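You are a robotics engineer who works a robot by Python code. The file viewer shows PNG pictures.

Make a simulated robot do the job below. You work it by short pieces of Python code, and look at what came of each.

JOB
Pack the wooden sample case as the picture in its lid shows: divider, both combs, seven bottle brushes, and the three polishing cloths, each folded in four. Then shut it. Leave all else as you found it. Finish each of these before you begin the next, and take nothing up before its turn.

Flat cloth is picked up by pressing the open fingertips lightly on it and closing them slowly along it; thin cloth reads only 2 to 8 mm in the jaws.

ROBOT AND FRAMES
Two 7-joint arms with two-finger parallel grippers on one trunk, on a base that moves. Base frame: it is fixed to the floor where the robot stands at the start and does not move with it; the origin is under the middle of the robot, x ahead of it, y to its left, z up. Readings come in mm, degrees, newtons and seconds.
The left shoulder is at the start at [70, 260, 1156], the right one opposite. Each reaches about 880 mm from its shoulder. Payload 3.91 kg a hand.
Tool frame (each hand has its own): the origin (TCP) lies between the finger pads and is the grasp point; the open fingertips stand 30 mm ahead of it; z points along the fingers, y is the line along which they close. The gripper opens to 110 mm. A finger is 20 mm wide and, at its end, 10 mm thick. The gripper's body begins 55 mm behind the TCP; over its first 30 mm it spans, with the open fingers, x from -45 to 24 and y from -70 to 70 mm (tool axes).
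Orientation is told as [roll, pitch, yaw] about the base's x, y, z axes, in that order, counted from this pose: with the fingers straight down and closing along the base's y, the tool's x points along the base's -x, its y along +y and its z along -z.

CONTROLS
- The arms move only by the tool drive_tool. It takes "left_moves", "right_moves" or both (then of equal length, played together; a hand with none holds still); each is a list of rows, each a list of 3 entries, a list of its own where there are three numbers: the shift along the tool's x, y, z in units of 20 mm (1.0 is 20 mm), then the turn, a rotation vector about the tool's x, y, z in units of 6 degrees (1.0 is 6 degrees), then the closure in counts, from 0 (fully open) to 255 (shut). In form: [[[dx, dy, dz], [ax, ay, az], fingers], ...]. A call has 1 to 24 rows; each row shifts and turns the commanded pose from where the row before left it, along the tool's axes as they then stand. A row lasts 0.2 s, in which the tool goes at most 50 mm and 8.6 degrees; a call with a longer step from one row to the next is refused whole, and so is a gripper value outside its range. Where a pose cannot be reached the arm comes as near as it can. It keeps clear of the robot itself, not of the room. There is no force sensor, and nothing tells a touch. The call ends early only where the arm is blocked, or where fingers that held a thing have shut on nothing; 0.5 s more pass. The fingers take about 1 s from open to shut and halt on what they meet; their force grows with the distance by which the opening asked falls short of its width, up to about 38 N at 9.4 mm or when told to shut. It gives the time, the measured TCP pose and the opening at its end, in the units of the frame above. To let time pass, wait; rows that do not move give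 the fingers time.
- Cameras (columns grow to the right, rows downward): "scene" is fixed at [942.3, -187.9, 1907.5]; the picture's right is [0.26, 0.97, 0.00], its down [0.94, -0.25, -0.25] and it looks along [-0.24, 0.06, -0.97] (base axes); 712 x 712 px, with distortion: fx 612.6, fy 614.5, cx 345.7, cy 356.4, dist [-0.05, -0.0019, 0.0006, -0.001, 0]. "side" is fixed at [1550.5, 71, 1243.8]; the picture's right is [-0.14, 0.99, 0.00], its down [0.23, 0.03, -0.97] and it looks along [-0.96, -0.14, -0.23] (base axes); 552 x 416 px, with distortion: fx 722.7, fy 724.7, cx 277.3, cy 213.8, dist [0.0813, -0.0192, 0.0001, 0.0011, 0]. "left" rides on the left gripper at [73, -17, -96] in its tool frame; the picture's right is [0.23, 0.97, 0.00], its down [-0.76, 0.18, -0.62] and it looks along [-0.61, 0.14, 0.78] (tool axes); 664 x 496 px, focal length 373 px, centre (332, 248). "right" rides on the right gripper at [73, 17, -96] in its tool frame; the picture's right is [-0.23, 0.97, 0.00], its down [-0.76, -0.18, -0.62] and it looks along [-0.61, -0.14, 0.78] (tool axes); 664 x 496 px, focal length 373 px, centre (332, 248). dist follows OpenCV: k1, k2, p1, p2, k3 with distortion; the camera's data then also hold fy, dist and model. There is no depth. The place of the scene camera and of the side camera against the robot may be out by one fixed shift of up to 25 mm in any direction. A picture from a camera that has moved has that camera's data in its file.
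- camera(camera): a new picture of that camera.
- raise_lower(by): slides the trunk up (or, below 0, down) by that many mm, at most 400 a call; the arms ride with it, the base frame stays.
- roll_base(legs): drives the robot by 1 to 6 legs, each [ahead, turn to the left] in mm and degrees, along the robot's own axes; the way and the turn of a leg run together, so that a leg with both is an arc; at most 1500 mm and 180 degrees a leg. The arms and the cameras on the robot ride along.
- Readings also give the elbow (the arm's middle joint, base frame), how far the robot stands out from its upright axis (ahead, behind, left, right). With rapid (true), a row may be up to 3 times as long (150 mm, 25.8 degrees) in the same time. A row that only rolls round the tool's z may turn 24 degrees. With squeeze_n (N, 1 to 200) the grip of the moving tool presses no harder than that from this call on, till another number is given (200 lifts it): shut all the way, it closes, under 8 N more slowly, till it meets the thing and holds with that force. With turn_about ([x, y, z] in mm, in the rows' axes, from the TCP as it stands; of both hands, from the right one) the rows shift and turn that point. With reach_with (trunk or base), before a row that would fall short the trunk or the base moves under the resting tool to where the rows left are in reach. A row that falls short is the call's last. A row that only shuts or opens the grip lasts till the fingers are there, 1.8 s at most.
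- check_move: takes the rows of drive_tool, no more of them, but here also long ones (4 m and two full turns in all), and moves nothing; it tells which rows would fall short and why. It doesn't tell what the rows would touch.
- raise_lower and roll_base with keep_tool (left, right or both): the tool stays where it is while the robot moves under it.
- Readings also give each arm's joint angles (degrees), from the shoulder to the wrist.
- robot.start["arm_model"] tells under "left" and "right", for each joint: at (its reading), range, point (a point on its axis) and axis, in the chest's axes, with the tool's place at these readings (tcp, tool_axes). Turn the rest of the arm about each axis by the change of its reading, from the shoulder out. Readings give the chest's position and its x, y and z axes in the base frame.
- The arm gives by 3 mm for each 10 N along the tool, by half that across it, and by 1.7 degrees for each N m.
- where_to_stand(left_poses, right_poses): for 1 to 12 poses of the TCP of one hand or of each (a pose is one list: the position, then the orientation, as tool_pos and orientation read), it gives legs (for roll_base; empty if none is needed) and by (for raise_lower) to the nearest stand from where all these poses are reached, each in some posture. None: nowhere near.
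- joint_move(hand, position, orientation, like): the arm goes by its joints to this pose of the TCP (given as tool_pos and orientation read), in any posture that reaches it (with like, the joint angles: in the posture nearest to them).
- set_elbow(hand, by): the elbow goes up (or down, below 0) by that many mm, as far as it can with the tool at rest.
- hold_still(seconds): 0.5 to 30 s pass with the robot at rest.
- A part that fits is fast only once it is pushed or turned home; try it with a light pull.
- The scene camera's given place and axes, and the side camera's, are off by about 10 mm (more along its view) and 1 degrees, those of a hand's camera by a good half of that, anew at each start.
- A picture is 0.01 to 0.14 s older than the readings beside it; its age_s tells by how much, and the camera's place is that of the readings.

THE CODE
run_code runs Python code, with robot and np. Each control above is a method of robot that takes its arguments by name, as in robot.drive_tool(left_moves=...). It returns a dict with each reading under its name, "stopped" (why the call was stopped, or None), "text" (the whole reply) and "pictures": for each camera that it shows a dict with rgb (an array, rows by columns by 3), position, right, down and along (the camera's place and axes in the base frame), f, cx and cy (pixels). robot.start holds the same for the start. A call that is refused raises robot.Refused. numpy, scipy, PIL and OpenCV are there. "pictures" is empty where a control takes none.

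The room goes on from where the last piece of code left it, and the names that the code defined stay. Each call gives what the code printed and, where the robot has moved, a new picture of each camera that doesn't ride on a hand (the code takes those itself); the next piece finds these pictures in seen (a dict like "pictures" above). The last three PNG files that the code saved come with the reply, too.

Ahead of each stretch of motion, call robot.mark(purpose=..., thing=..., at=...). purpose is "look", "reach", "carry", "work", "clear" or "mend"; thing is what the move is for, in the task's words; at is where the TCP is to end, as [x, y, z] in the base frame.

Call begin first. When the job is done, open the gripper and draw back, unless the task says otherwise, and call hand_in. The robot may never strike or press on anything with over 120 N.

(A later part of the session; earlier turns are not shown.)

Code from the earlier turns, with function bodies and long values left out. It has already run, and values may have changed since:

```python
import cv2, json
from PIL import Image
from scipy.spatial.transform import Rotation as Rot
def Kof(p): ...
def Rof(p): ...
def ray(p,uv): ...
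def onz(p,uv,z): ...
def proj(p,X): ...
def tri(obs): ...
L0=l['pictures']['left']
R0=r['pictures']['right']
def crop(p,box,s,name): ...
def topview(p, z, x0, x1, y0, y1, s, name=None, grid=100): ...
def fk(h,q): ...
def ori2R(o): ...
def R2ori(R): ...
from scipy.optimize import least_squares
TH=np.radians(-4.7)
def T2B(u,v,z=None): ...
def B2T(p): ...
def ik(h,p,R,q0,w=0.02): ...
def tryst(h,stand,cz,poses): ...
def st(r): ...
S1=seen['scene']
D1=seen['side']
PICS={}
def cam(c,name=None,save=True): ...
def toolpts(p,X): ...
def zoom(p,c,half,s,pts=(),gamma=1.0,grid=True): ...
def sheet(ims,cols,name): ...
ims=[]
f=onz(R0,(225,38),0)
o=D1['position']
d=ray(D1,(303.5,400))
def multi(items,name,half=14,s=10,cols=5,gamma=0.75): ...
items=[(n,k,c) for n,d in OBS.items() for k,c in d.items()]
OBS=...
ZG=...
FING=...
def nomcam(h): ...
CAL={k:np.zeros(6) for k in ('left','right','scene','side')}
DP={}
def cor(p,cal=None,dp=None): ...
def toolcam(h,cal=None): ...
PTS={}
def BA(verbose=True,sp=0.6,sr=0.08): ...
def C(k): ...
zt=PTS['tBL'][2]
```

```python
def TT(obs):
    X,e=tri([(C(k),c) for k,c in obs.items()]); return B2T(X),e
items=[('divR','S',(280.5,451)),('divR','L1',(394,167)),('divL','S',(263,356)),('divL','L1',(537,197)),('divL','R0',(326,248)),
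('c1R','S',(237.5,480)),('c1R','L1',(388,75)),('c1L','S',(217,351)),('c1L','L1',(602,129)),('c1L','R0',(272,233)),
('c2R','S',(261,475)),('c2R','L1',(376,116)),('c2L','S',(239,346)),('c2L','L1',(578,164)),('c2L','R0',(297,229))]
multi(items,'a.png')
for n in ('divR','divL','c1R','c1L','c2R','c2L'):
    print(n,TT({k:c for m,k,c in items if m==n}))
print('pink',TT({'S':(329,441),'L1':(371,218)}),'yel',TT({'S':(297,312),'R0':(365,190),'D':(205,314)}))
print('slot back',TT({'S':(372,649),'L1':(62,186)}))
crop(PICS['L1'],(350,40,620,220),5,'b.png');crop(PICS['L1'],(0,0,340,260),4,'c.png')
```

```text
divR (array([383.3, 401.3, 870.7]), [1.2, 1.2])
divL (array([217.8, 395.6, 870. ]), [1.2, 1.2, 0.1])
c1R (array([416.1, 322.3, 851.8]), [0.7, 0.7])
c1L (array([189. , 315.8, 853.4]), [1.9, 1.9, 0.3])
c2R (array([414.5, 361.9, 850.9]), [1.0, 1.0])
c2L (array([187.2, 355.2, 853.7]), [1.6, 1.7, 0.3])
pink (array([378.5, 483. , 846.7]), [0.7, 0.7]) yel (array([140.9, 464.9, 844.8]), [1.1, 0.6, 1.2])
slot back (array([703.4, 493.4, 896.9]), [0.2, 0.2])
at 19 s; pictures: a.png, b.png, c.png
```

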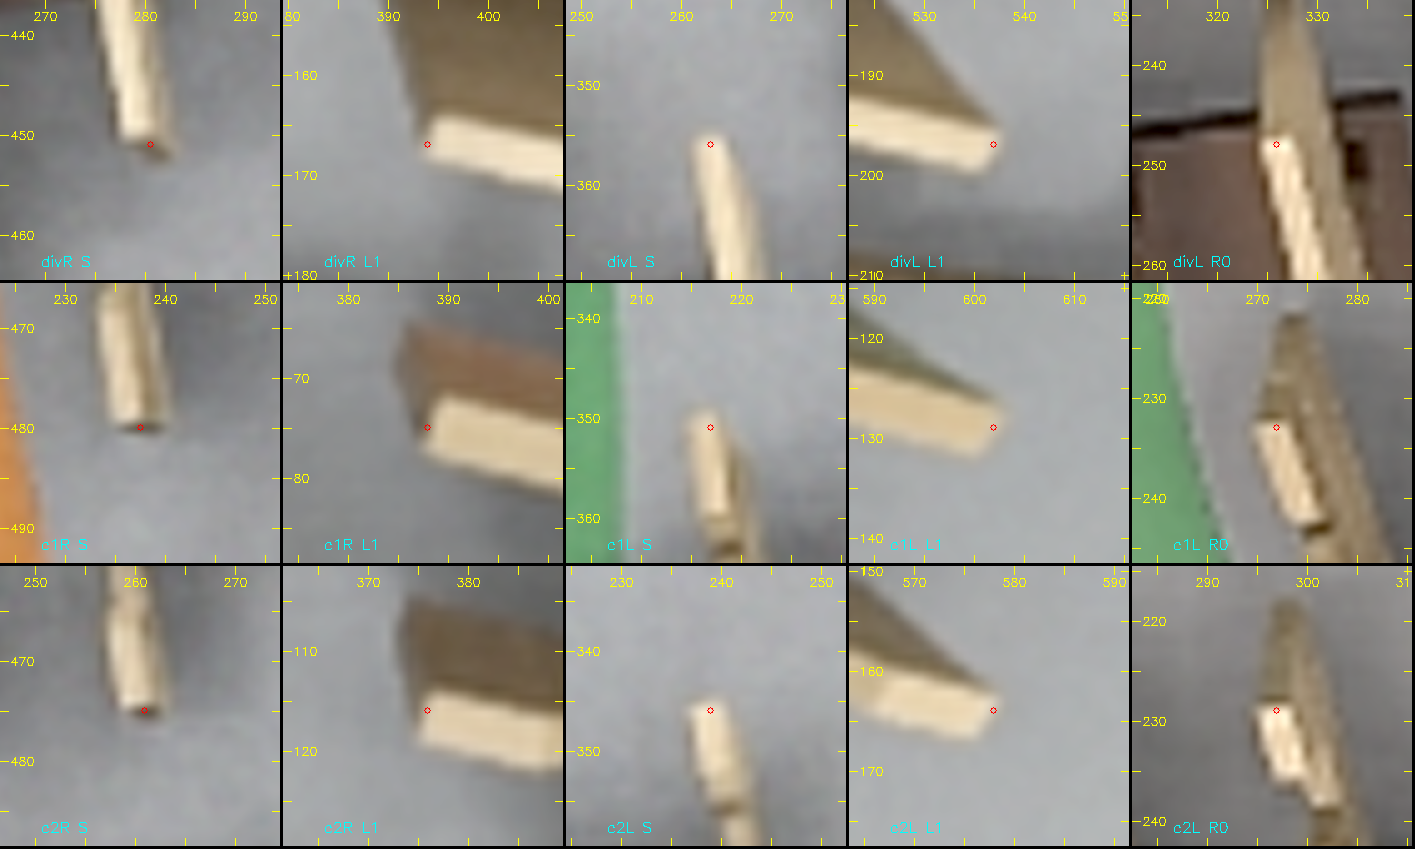

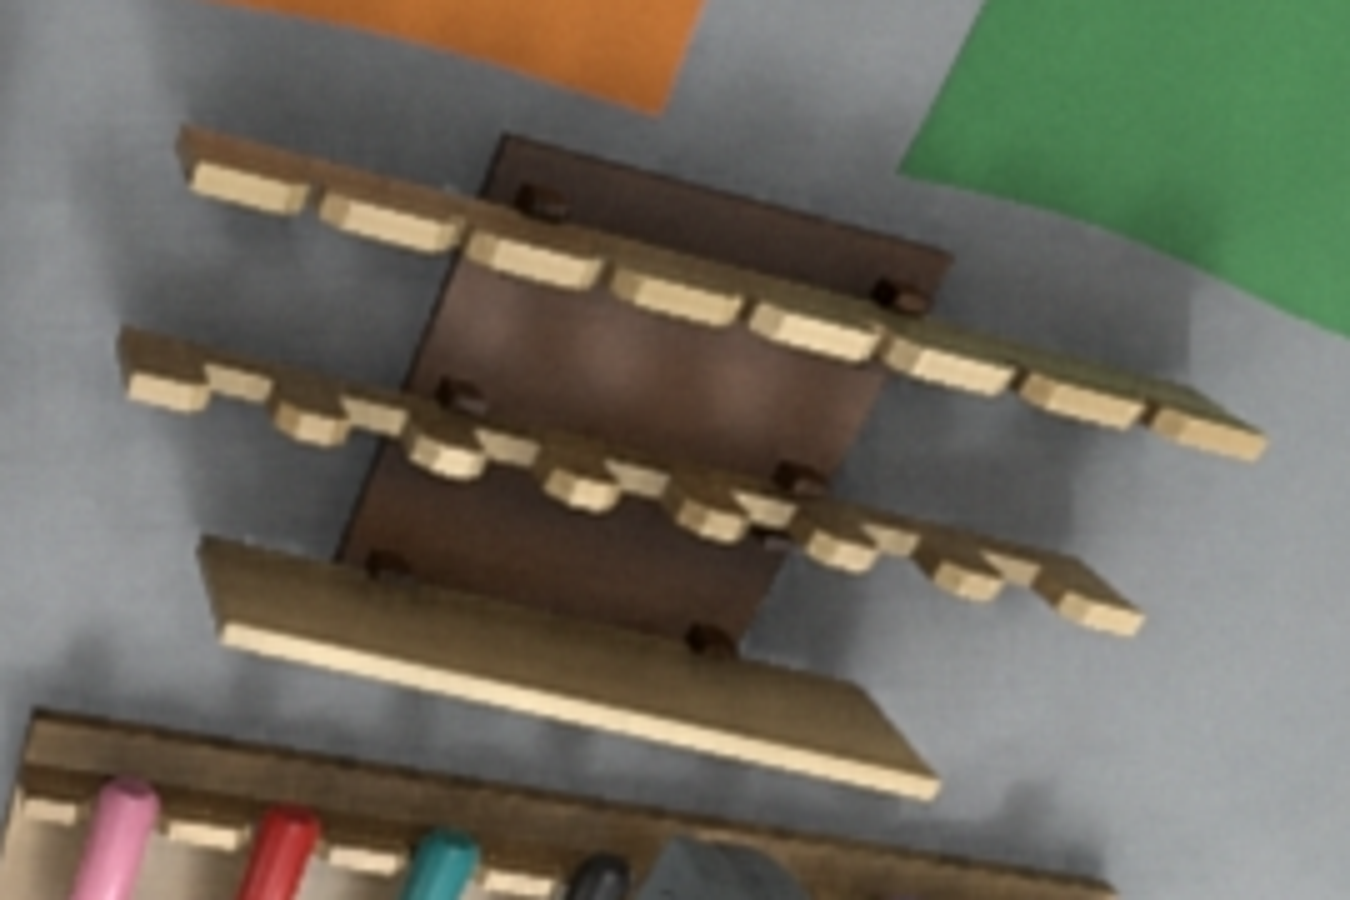

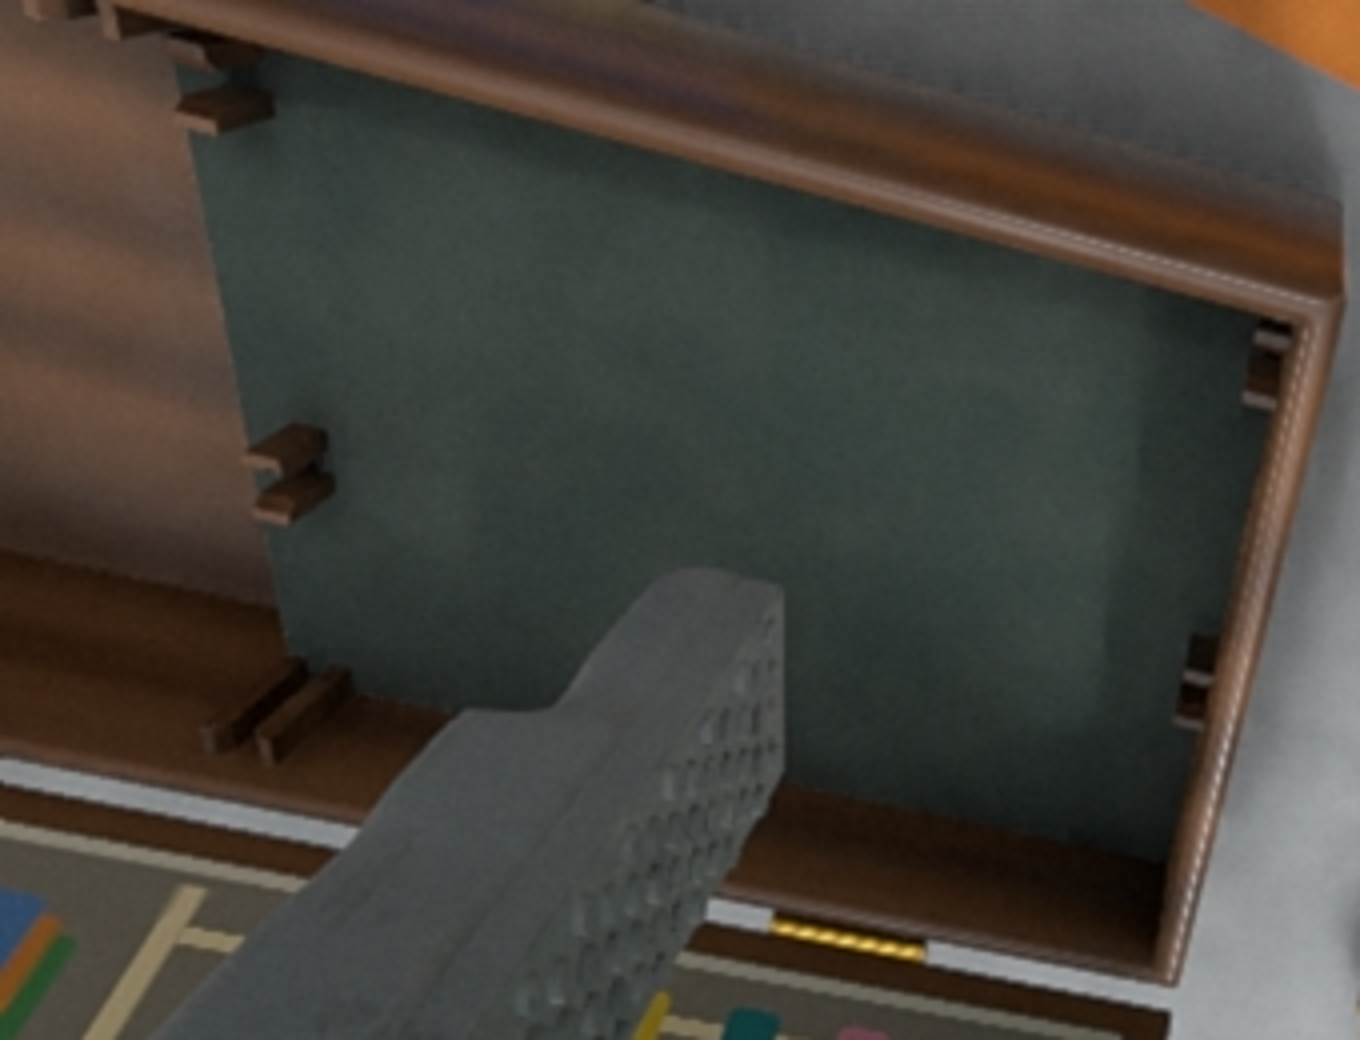

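```python
P=[('divpick',(300,398,875),(0,0,1)),('divhi',(300,398,960),(0,0,1)),('divover',(703,411,985),(0,0,90)),('divplace',(703,411,875),(0,0,90)),('comb',(302,319,868),(0,0,1)),('combpl',(587,435,868),(0,0,0)),('combhi',(587,435,975),(0,0,0)),('yel',(141,472,865),(0,0,94)),('yelhi',(141,472,930),(0,0,94)),('pur',(680,370,865),(0,0,90)),('purhi',(680,370,965),(0,0,90))]
for stn in [(667,-200,90),(665,-185,91.7),(650,-180,88)]:
    print(stn); tryst('left',stn,1156,P)
poses=[list(T2B(*p))+[0,0,o[2]-4.7] for _,p,o in P]
print(robot.where_to_stand(left_poses=poses)['text'])
```

```text
(667, -200, 90)
  divpick 0.0 [ 113.   29. -146.   82.  -48.   25.   54.] elbow [393. 428. 107.]
  divhi 0.0 [ 122.   29. -146.   83.  -54.   32.   52.] elbow [372. 426. 160.]
  divover 0.0 [ 108.  -21. -122.   38.  -80.   40.  147.] elbow [403. 101.  90.]
  divplace 0.0 [  96.  -19. -121.   39.  -72.   29.  152.] elbow [418. 111.  23.]
  comb 0.0 [ 116.   38. -143.  102.  -51.   13.   60.] elbow [358. 479. 113.]
  combpl 0.0 [ 104.   -4. -136.   62.  -52.   33.   72.] elbow [440. 210.  69.]
  combhi 0.0 [ 115.   -4. -134.   64.  -57.   42.   70.] elbow [420. 210. 139.]
  yel 10.5 [  92.   24. -146.   22.  -61.   50.  106.] elbow [423. 400. -12.]
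  yelhi 12.8 [  99.   25. -146.   24.  -68.   50.  101.] elbow [420. 402.  32.]
  pur 0.0 [  98.   -8. -114.   65.  -70.   18.  165.] elbow [438. 177.  38.]
  purhi 0.0 [ 108.   -8. -110.   66.  -77.   25.  164.] elbow [426. 180. 104.]
(665, -185, 91.7)
  divpick 0.0 [ 113.   27. -146.   85.  -47.   24.   56.] elbow [396. 419. 112.]
  divhi 0.0 [ 123.   27. -146.   86.  -52.   31.   54.] elbow [373. 417. 166.]
  divover 0.0 [ 109.  -21. -119.   42.  -79.   38.  151.] elbow [400.  99.  97.]
  divplace 0.0 [  97.  -20. -120.   43.  -71.   28.  155.] elbow [415. 106.  28.]
  comb 0.0 [ 116.   37. -142.  104.  -51.   12.   61.] elbow [363. 471. 115.]
  combpl 0.0 [ 104.   -6. -134.   64.  -53.   32.   73.] elbow [438. 201.  72.]
  combhi 0.0 [ 115.   -5. -132.   66.  -58.   41.   72.] elbow [417. 203. 142.]
  yel 5.7 [  92.   23. -146.   23.  -62.   50.  105.] elbow [427. 389. -11.]
  yelhi 7.9 [ 100.   23. -146.   25.  -69.   50.  100.] elbow [424. 391.  34.]
  pur 0.0 [  98.  -10. -113.   67.  -70.   17.  166.] elbow [436. 167.  39.]
  purhi 0.0 [ 108.   -9. -109.   68.  -77.   25.  165.] elbow [423. 170. 105.]
(650, -180, 88)
  divpick 0.0 [ 115.   33. -146.   91.  -48.   20.   59.] elbow [377. 450. 117.]
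  divhi 0.0 [ 125.   32. -146.   93.  -54.   28.   57.] elbow [353. 448. 169.]
  divover 0.0 [ 110.  -15. -116.   52.  -77.   34.  158.] elbow [411. 135. 108.]
  divplace 0.0 [  98.  -15. -118.   52.  -70.   25.  161.] elbow [427. 138.  38.]
  comb 0.0 [ 116.   43. -139.  110.  -55.    8.   64.] elbow [342. 503. 106.]
  combpl 0.0 [ 104.   -0. -130.   70.  -56.   26.   75.] elbow [441. 234.  73.]
  combhi 0.0 [ 115.    0. -128.   71.  -62.   35.   73.] elbow [421. 236. 143.]
  yel 0.0 [  96.   32. -136.   36.  -67.   37.  105.] elbow [403. 442.  15.]
  yelhi 0.0 [ 104.   31. -139.   36.  -73.   40.  102.] elbow [400. 438.  56.]
  pur 0.0 [  97.   -6. -110.   71.  -72.   13.  170.] elbow [442. 192.  36.]
  purhi 0.0 [ 107.   -5. -105.   72.  -79.   21.  169.] elbow [430. 196. 101.]
legs: [[0.0, 26.6], [167.7, 0.0], [0.0, -41.6]]
by: 0.0
at 19 s; pictures: scene, side
```

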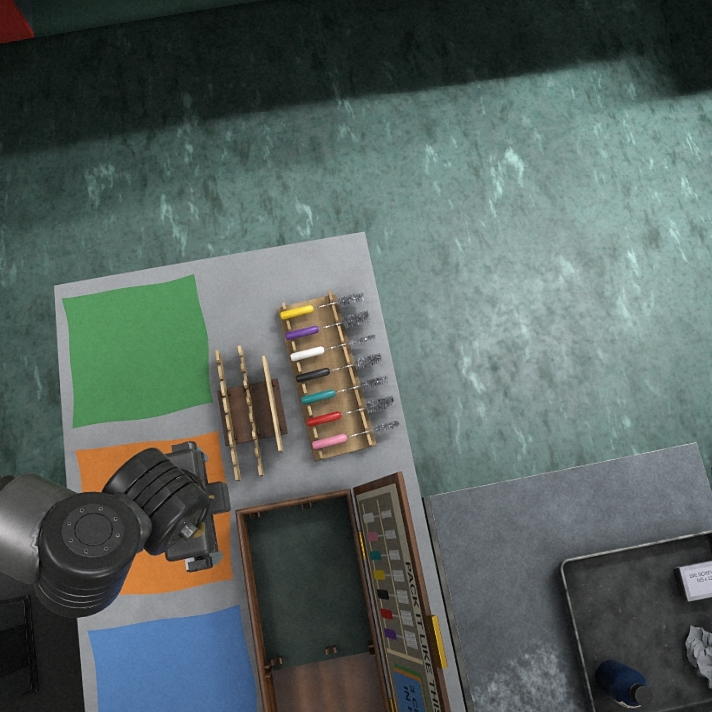

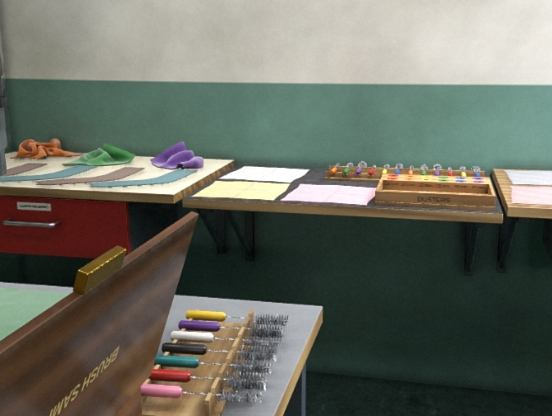

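```python
robot.mark(purpose='reach',thing='divider',at=list(T2B(300,398,1000)))
r=robot.roll_base(legs=[[0,20],[125,0],[0,-26]])
st(r); ST=r
cam('left','L2');cam('right','R2');
for k in ('L2','R2'):
    p=PICS[k]; R=ori2R(p['to']); print(k,(R.T@(p['position']-p['tp'])).round(2).tolist(),(Rof(p)@R).round(4).tolist())
```

```text
None | t 23.0
left [892.8, -204.6, 1132.1] [-0.1, 0.0, 81.2] 110.0 [130.9, 6.9, -132.0, 67.9, -74.4, 50.5, 142.3] [758.0, -424.0, 1387.0]
right [1194.7, -508.7, 1214.9] [0.2, -0.2, 81.4] 110.0 [151.4, 26.2, -101.8, 121.0, -73.0, 54.9, -172.3] [1414.0, -650.0, 1462.0]
base [984.4, -833.5, 81.5] table [ 622.5 -171.1] 86.2 chest [983.1, -831.9, 1155.2] [660.0, 280.0, 360.0, 470.0]
L2 [74.09, -16.39, -95.77] [[0.228, 0.9737, 0.001], [-0.7622, 0.1791, -0.622], [-0.6059, 0.1411, 0.783]]
R2 [73.26, 17.52, -95.6] [[-0.2277, 0.9738, 0.0018], [-0.7622, -0.1771, -0.6227], [-0.606, -0.1431, 0.7825]]
at 23 s; pictures: scene, side, L2.png, R2.png
```

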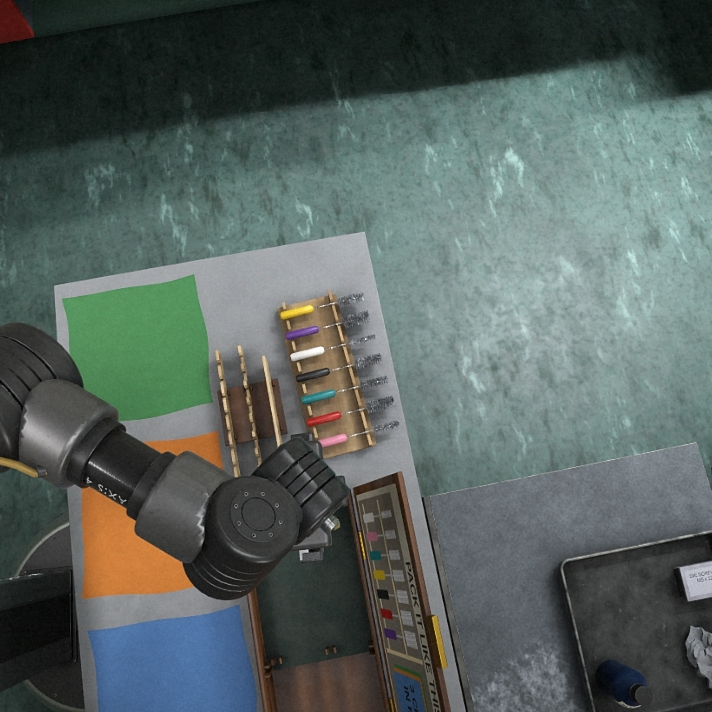

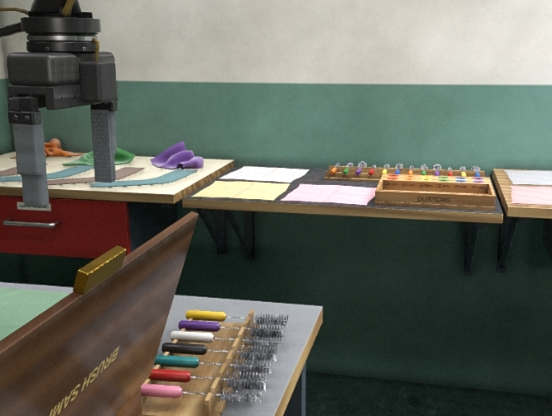

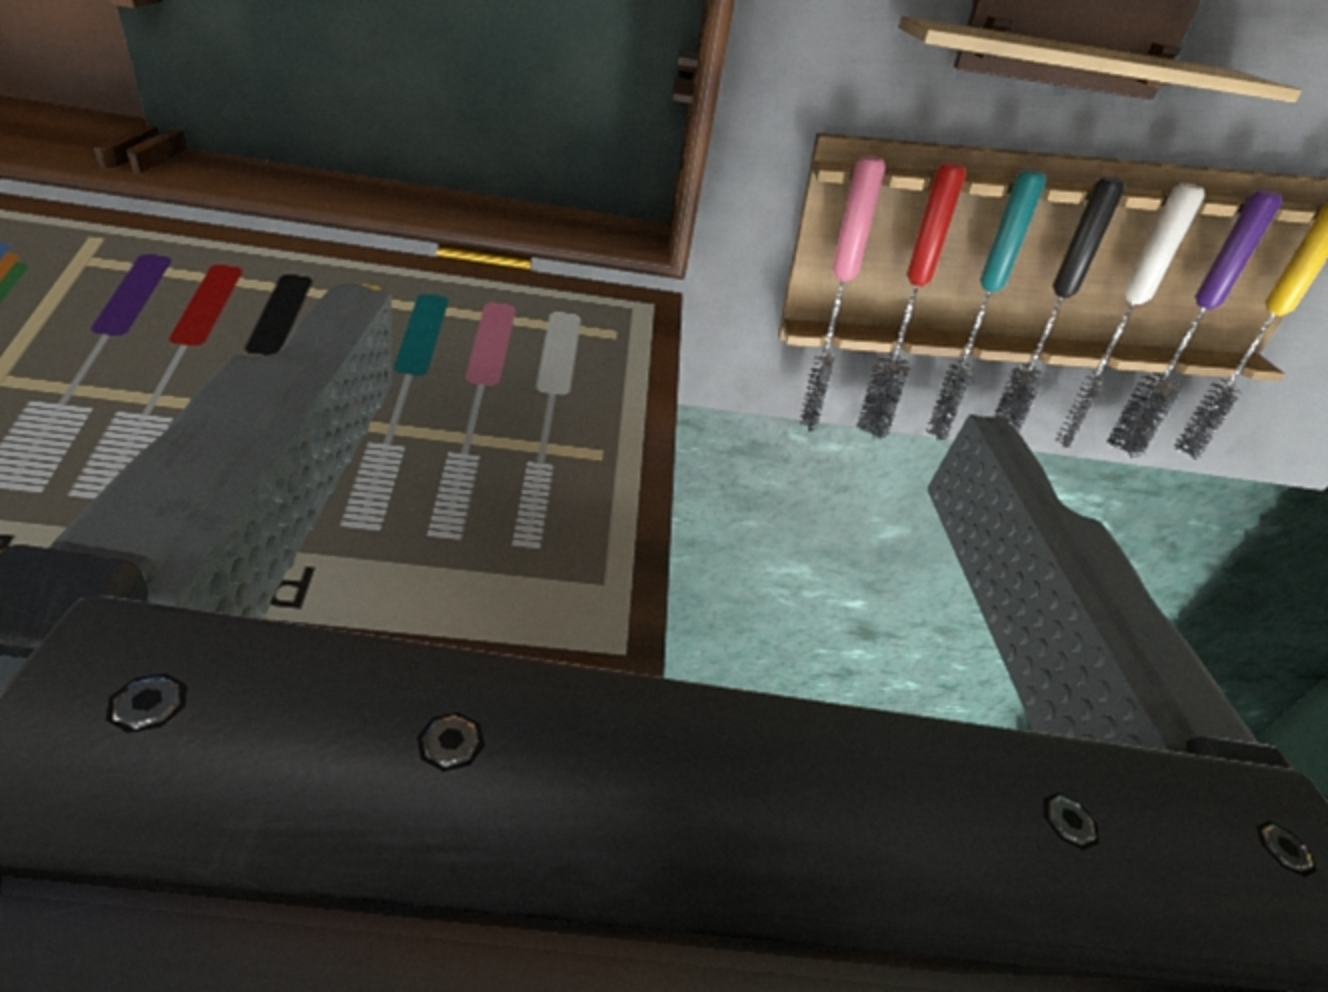

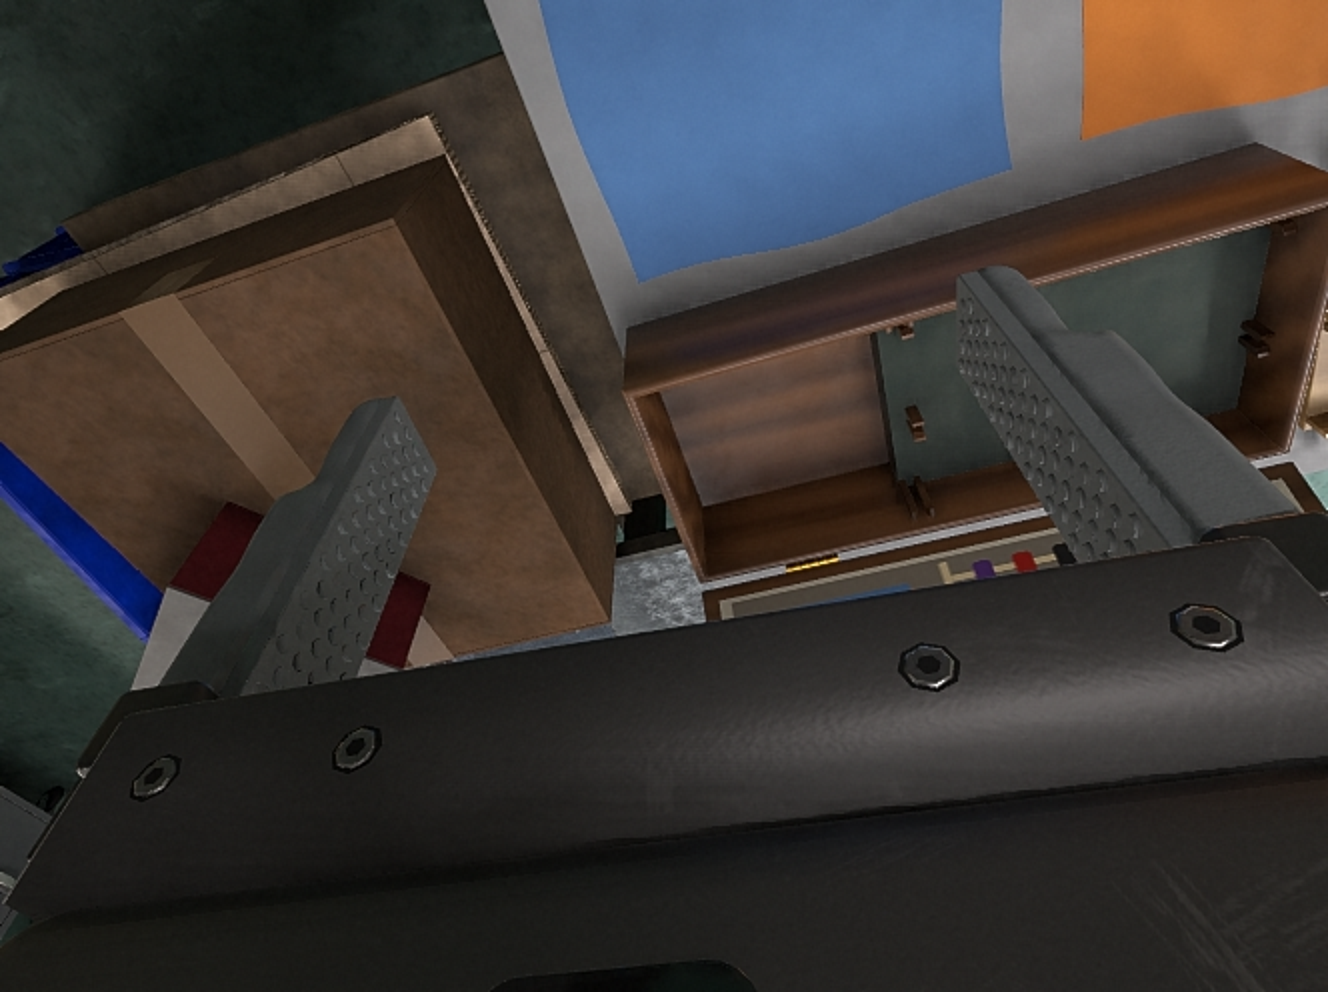

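```python
items=[('cBL','L2',(342,138)),('cBL','R2',(645,226)),('o3','R2',(541,70)),('b2','R2',(505,84)),('b2','S',(238.8,603.7)),
('b3','R2',(319,141)),('b3','R1',(333,196)),('cFR','R2',(312,194)),('cFR','R1',(324,249)),('cBR','R2',(351,291)),
('cFLb','R2',(628,71)),('cFLb','R1',(602,165)),('cFLb','L1',(335,50)),('brA','L2',(409,68)),('rkD','L2',(479,34)),
('rkC','L2',(577,49)),('lBL','L2',(340,147)),('lBL','L1',(292,252.3)),('lBL','R2',(647,231)),('lBL','S',(352.3,487.2)),
('pic1','L2',(313,326)),('pic1','S',(395,483.5)),('pic2','L2',(301,292)),('pic2','S',(390,492)),('pic3','L2',(326,153)),('pic3','L1',(279,259)),('pic3','S',(356,495)),
('divR','L2',(464,19)),('divL','L2',(650,48)),('lidT','S',(400,471))]
multi(items[:15],'a.png');multi(items[15:],'b.png')
```

```text
at 23 s; pictures: a.png, b.png
```

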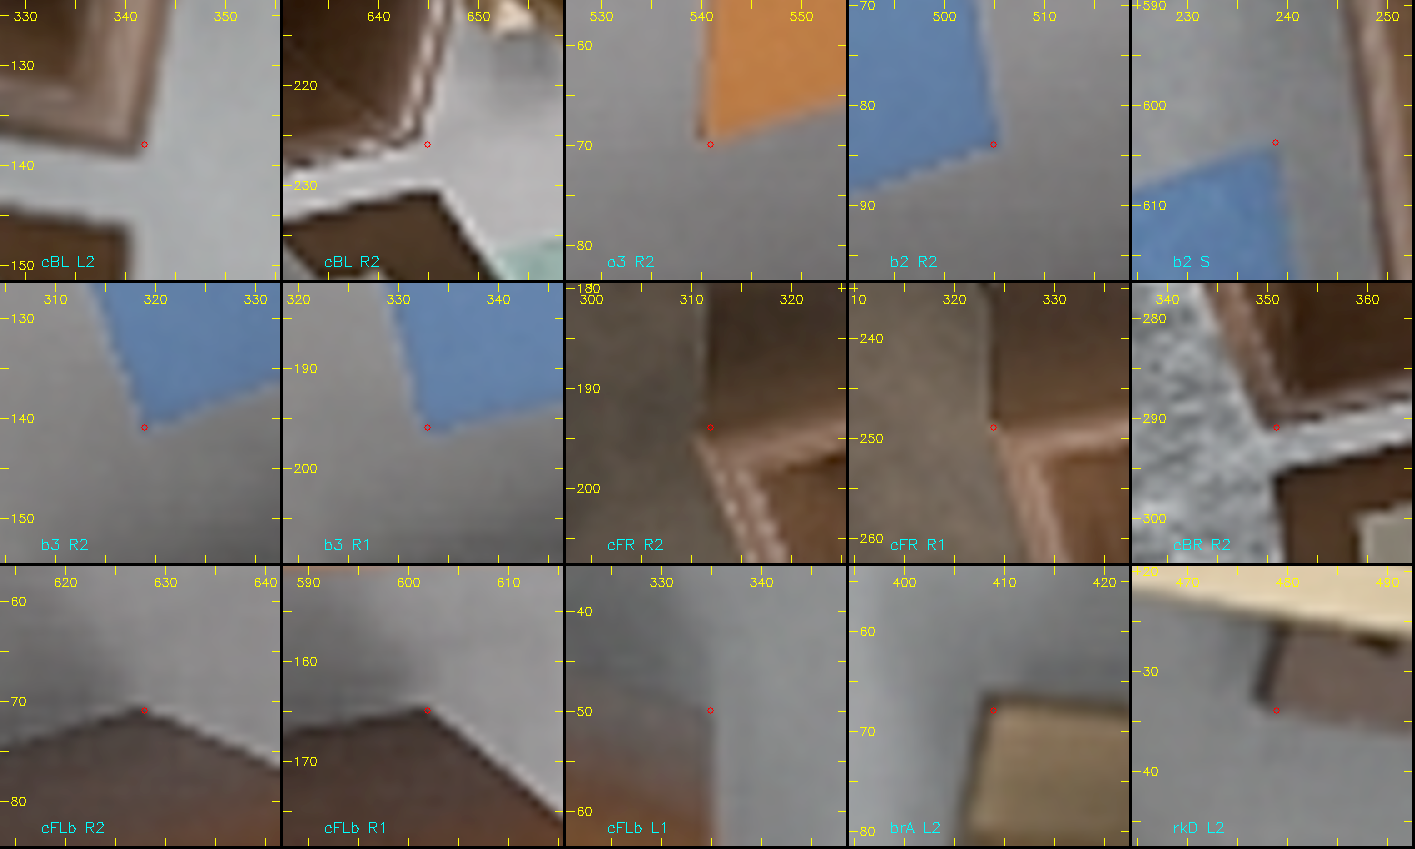

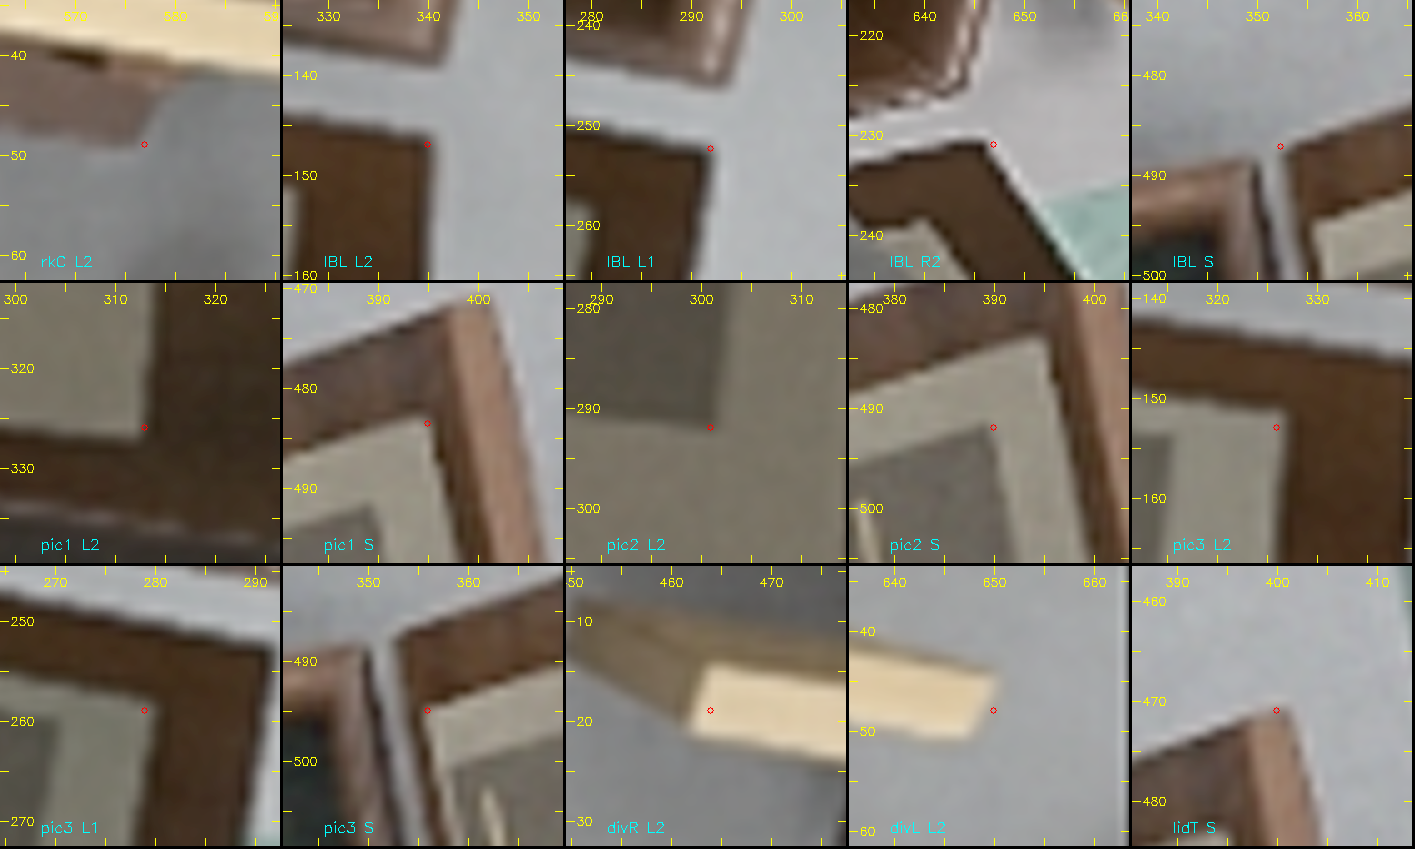

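```python
def add(n,**k): OBS.setdefault(n,{}).update(k)
add('cBL',L2=(341.7,139.0),R2=(644.3,225.8)); add('o3',R2=(539.7,70.3)); add('b2',R2=(505.5,84.0),S=(238.8,603.7))
add('b3',R2=(318.7,141.2),R1=(332.6,196.8)); add('cFR',R2=(310.7,194.8),R1=(323.6,249.2))
add('cFLb',R2=(627.6,70.4),R1=(601.8,164.3)); add('brA',L2=(408.7,67.6)); add('rkD',L2=(478.2,34.0)); add('rkC',L2=(576.6,49.4))
add('lBL',L2=(340.7,146.2),L1=(292.0,252.2),R2=(646.1,230.4),S=(352.3,487.2))
add('pic1',L2=(312.8,327.2),S=(395.0,482.6)); add('pic2',L2=(301.5,292.4),S=(389.6,491.6)); add('pic3',L2=(326.8,151.3),L1=(280.1,258.1),S=(355.5,494.8))
add('divR',L2=(462.7,17.8),L1=(393.8,165.9),S=(278.9,450.3)); add('divL',L2=(648.9,47.8),L1=(537.0,197.6),S=(262.7,354.8),R0=(325.8,247.2))
add('c1R',L1=(388.3,75.0),S=(236.5,479.8)); add('c1L',L1=(601.9,129.3),S=(216.2,349.4),R0=(271.4,232.2))
add('c2R',L1=(375.4,114.4),S=(259.8,474.4)); add('c2L',L1=(577.4,164.7),S=(238.4,345.2),R0=(296.6,228.3))
ZG.update(b2='c',b3='c',cFR='rim',cFLb='t',divR='dv',divL='dv',c1R='c1',c1L='c1',c2R='c2',c2L='c2')
BA()
print('lid top',B2T(tri([(C('S'),(401.2,470.3)),(C('D'),(197.5,213.5))])[0]))
from scipy.interpolate import PchipInterpolator, CubicHermiteSpline
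RT=Rot.from_euler('z',TH).as_matrix()
def poseT(h,r=None):
    r=r or ST; p=B2T(np.array(r[h+'_tool_pos'])); o=R2ori(RT.T@ori2R(r[h+'_orientation'])); return np.r_[p,o]
def PR(w): return T2B(*w[:3]),RT@ori2R(w[3:6])
GRIP={'left':0,'right':0}
def cnt(op): return float(np.clip(255*(1-op/110.),0,255))
def sample(W,T):
    W=np.array(W,float);T=np.array(T,float)
    d=PchipInterpolator(T,W).derivative()(T) if len(W)>2 else np.zeros_like(W)
    d[0]=(W[1]-W[0])/(T[1]-T[0])*0.6; d[-1]=(W[-1]-W[-2])/(T[-1]-T[-2])*0.4
    return CubicHermiteSpline(T,W,d)(np.arange(0,int(T[-1])+1))
def mkrows(h,wps,start=None):
    # wps: (u,v,z,roll,pitch,yaw,opening or None,n rows)
    s=np.array(poseT(h) if start is None else start,float)
    W=[np.r_[s,GRIP[h]]];T=[0]
    for w in wps:
        a=np.array(w[:6],float); a[5]=W[-1][5]+(a[5]-W[-1][5]+180)%360-180
        W.append(np.r_[a,W[-1][6] if w[6] is None else cnt(w[6])]);T.append(T[-1]+w[7])
    S=sample(W,T); rows=[]
    for a,b in zip(S[:-1],S[1:]):
        p0,R0_=PR(a);p1,R1_=PR(b)
        rows.append([(R0_.T@(p1-p0)/20).tolist(),(np.degrees(Rot.from_matrix(R0_.T@R1_).as_rotvec())/6).tolist(),float(np.clip(b[6],0,255))])
    return rows,S
CMD={'left':None,'right':None}
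def go(left=None,right=None,check=False,fromcmd=False,**kw):
    global ST
    a={};SS={}
    for h,w in (('left',left),('right',right)):
        if w: a[h+'_moves'],SS[h]=mkrows(h,w,CMD[h] if fromcmd else None)
    for k,rows in a.items():
        ms=max(np.linalg.norm(x[0])*20 for x in rows); mr=max(np.linalg.norm(x[1])*6 for x in rows)
        print(k,len(rows),'rows, max step',round(ms,1),round(mr,1))
    if check: print(robot.check_move(**a)['text']); return
    r=robot.drive_tool(**a,**kw); ST=r
    for h in SS:
        GRIP[h]=a[h+'_moves'][-1][2]; CMD[h]=SS[h][-1][:6]
        print(h,'at',poseT(h),'err',poseT(h)-SS[h][-1][:6],'open',r[h+'_opening'],'q',np.round(r[h+'_joint angles']).tolist())
    print('stopped',r['stopped'],'t',r['clock'],'chest z',r['chest position'][2])
    return r
def mark(purpose,thing,p): robot.mark(purpose=purpose,thing=thing,at=[round(float(x),1) for x in T2B(*p[:3])])
print(poseT('left'),poseT('right'))
go(left=[(400,410,1060,0,0,40,None,6),(300,398,980,0,0,1.5,None,7)],check=True)
```

```text
cost 19.366106517388477 fw -0.3472859129177677
left [-4.41, -1.74, 1.66, 0.33, -0.15, -0.0] [0.45, 0.56, 0.37, 0.21, 0.15, 0.1]
right [-2.22, 2.82, -3.29, 0.25, -0.18, -0.18] [0.37, 0.41, 0.37, 0.14, 0.11, 0.1]
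scene [12.45, -8.7, 24.05, -0.72, -0.14, 0.21] [3.57, 2.86, 1.81, 0.16, 0.2, 0.1]
side [10.48, 3.16, -1.14, 0.17, -0.55, 0.06] [15.34, 14.72, 19.91, 0.69, 0.73, 1.0]
L1 [-0.03, -0.03, -0.08, 0.02, -0.01, 0.03]
L2 [0.04, -0.21, 0.1, -0.02, 0.01, -0.0]
R0 [-0.05, 0.1, -0.12, 0.01, 0.01, 0.01]
R1 [-0.08, 0.15, 0.02, 0.02, 0.02, -0.02]
R2 [0.11, -0.04, 0.1, -0.01, -0.01, -0.01]
tBL [420.    4.4 816.7] [ -8.6 617.8 816.7]
tFL [ 374.8 -591.3  816.7] [ -4.9  20.4 816.7]
g1 [ 405.8 -579.8  818.2] [ 25.1  34.4 818.2]
g2 [ 423.  -329.   818.2] [ 21.7 285.7 818.2]
g3 [ 671.5 -343.7  818.2] [270.5 291.4 818.2]
o2 [ 723.1 -345.4  818.2] [322.1 294.  818.2]
o3 [ 970.6 -372.7  818.2] [571.  287.  818.2]
cFL [ 869.3 -330.1  906.8] [466.5 321.2 906.8]
cBL [ 883.3 -149.8  906.7] [465.7 502.  906.7]
brA [ 819.3 -195.1  826. ] [405.7 451.6 826. ]
brC [ 531.2 -193.3  824.7] [118.4 429.9 824.7]
rkA [ 753.7 -337.6  823.5] [351.9 304.3 823.5]
rkB [ 654.1 -331.6  823.5] [252.2 302.1 823.5]
rkC [ 659.9 -223.2  823.5] [249.1 410.6 823.5]
rkD [ 759.4 -228.6  823.6] [348.7 413.3 823.6]
b2 [1011.9 -371.4  818.2] [612.1 291.7 818.2]
b3 [1260.8 -390.2  818.2] [861.6 293.3 818.2]
cFR [1281.9 -363.   906.7] [880.5 322.3 906.7]
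cFLb [ 868.2 -330.6  816.7] [465.4 320.6 816.7]
lBL [ 883.6 -145.2  911.5] [465.7 506.7 911.5]
pic1 [ 899.6  -94.2 1073.7] [ 477.4  558.8 1073.7]
pic2 [ 908.3 -102.4 1051.9] [ 486.8  551.4 1051.9]
pic3 [ 895.8 -143.8  921.7] [477.7 509.1 921.7]
divR [ 792.  -245.   869.7] [382.6 399.7 869.7]
divL [ 626.2 -235.7  869.5] [216.6 395.4 869.5]
c1R [ 818.6 -325.8  853.4] [415.7 321.3 853.4]
c1L [ 590.4 -313.6  853.3] [187.2 314.8 853.3]
c2R [ 821.  -287.7  852.9] [414.9 359.6 852.9]
c2L [ 592.4 -273.7  853.1] [186.  354.8 853.1]
[[0.4, -0.3], [-0.2, 0.2], [0.0, 0.0], [-0.3, 0.2]] [[-0.2, -0.0], [0.1, 0.3], [-0.2, 0.3], [0.2, -0.6]]
lid top [ 464.5  567.6 1079.8]
[ 479.7  448.2 1132.1   -0.1    0.    85.9] [ 805.5  169.9 1214.9    0.2   -0.2   86.1]
left_moves 13 rows, max step 22.0 8.8
every row is in reach
at 23 s; pictures: scene, side
```

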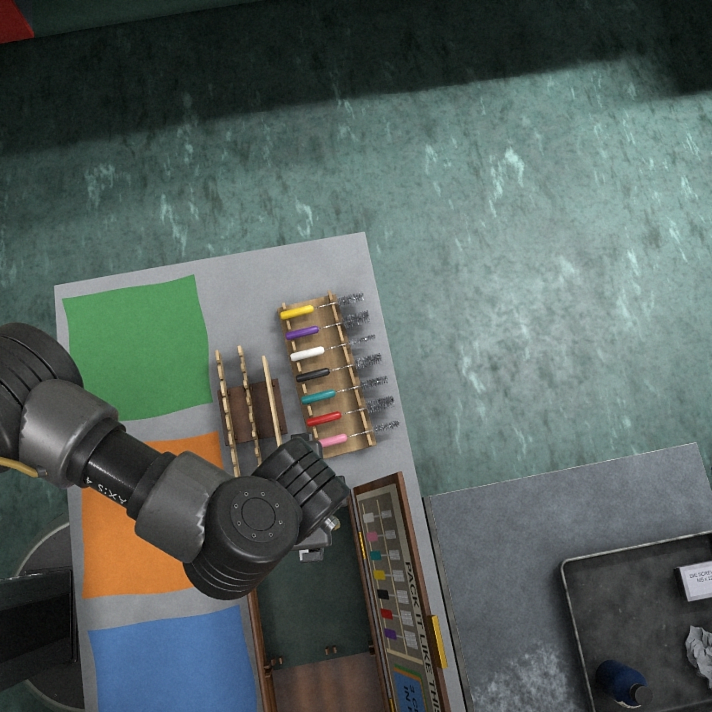

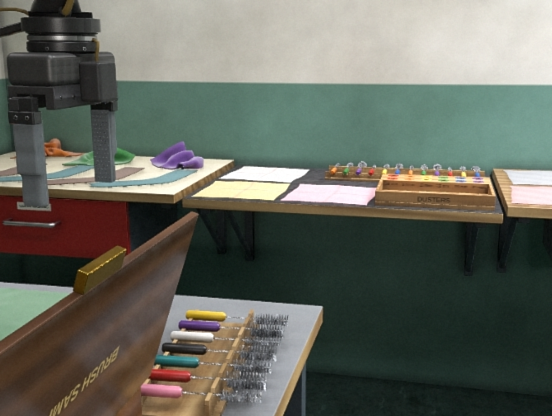

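```python
mark('reach','divider',(272,397,985))
r=go(left=[(385,415,1075,0,0,45,80,6),(272,397,985,0,0,1.5,50,8)])
def camt(c,name):
    p=cam(c,name); R=ori2R(p['to']); t,_=nomcam(c)
    print(name,'cam in tool',(R.T@(p['position']-p['tp'])).round(2).tolist(),'age',p['age_s']); return p
camt('left','L3');
```

```text
left_moves 14 rows, max step 21.8 7.8
left at [271.4 396.9 985.2  -0.1  -0.2   1.6] err [-0.6 -0.1  0.2 -0.1 -0.2  0.1] open 49.0 q [125.0, 41.0, -134.0, 96.0, -68.0, 24.0, 55.0]
stopped None t 26.5 chest z 1155.3
L3 cam in tool [73.38, -18.48, -95.92] age 0.026
at 27 s; pictures: scene, side, L3.png
```

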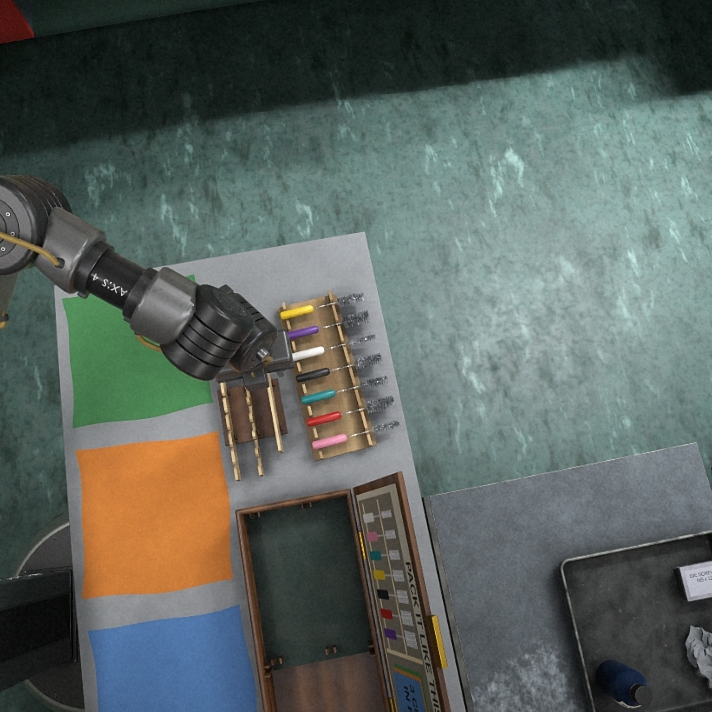

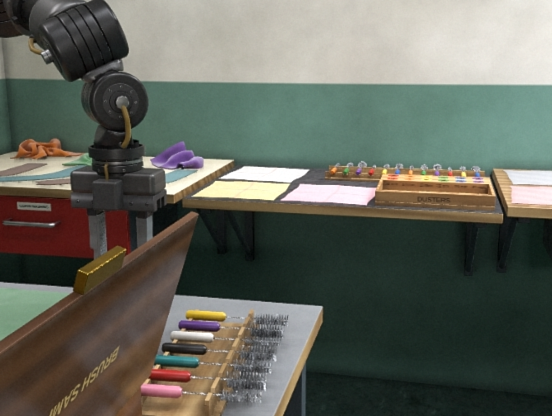

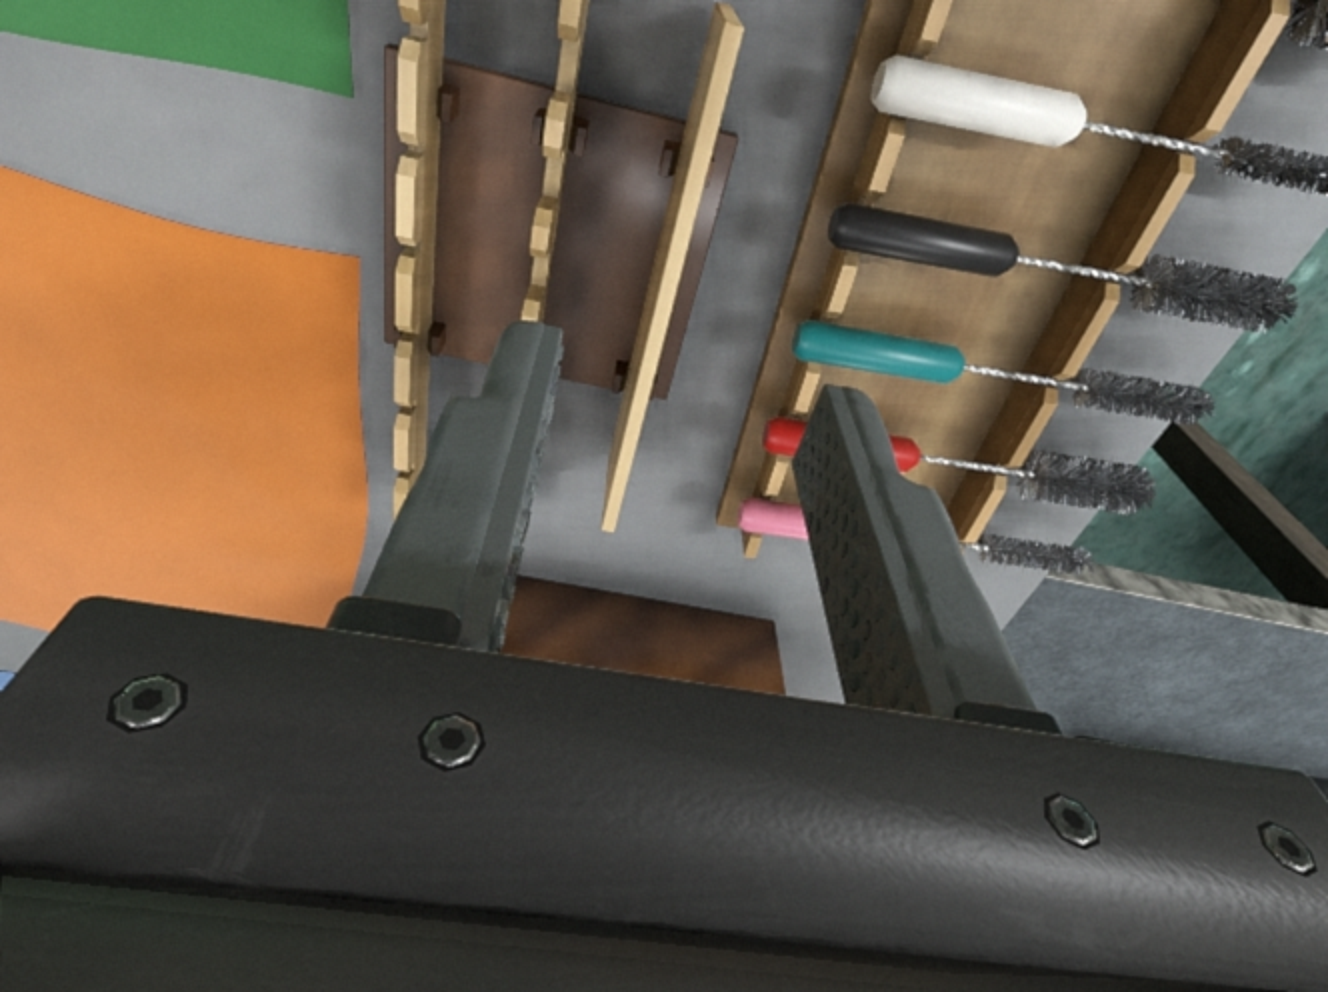

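```python
def nomcam(h):
    s=1 if h=='left' else -1
    R=np.array([[0.2271*s,0.9738,0.0],[-0.7614,0.1775*s,-0.6234],[-0.6071,0.1416*s,0.7819]])
    U,_,Vt=np.linalg.svd(R); return np.array([72.75,-17.0*s,-95.8]),U@Vt
def toolfromcam(p):
    t,Rc=nomcam(p['cam']); U,_,Vt=np.linalg.svd(Rof(p)); Rw=U@Vt
    R=Rw.T@Rc; return np.array(p['position'])-R@t,R
for k in ('L0','L1','L2','L3','R0','R1','R2'):
    p=PICS[k]; t,R=toolfromcam(p); print(k,(t-p['tp']).round(2).tolist(),(R2ori(R)-p['to']).round(2).tolist())
def pred(k,names): return [(n,k,proj(C(k),PTS[n])) for n in names]
items=pred('L3',['g3','o2','rkB','rkC','rkD','rkA','divL','divR','brA'])+[('cBLb','L3',(387,310)),('divLb','L3',(363,2)),('f1','L3',(279,163)),('f2','L3',(414,192)),('f3','L3',(396,231)),('f4','L3',(281,200))]
for it in items: print(it)
multi(items,'a.png')
```

```text
L0 [-0.69, -1.43, 0.23] [-0.05, -0.06, -0.02]
L1 [-0.82, -1.44, -0.01] [-0.09, 0.02, 0.02]
L2 [-0.77, -1.4, -0.16] [-0.08, 0.08, 0.05]
L3 [-0.6, -1.43, 0.21] [-0.01, -0.07, 0.03]
R0 [-0.44, -0.9, 0.09] [-0.08, -0.06, 0.01]
R1 [-0.46, -0.72, -0.12] [-0.13, 0.02, -0.05]
R2 [-0.43, -0.6, -0.28] [-0.08, 0.08, -0.03]
('g3', 'L3', array([177.9,  44.7]))
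('o2', 'L3', array([181.4, 124.5]))
('rkB', 'L3', array([193.8,  18. ]))
('rkC', 'L3', array([371. ,  64.1]))
('rkD', 'L3', array([334.1, 196.9]))
('rkA', 'L3', array([192.9, 168.3]))
('divL', 'L3', array([370.3,   7.1]))
('divR', 'L3', array([304.9, 263. ]))
('brA', 'L3', array([358.8, 260.7]))
('cBLb', 'L3', (387, 310))
('divLb', 'L3', (363, 2))
('f1', 'L3', (279, 163))
('f2', 'L3', (414, 192))
('f3', 'L3', (396, 231))
('f4', 'L3', (281, 200))
at 27 s; pictures: a.png
```

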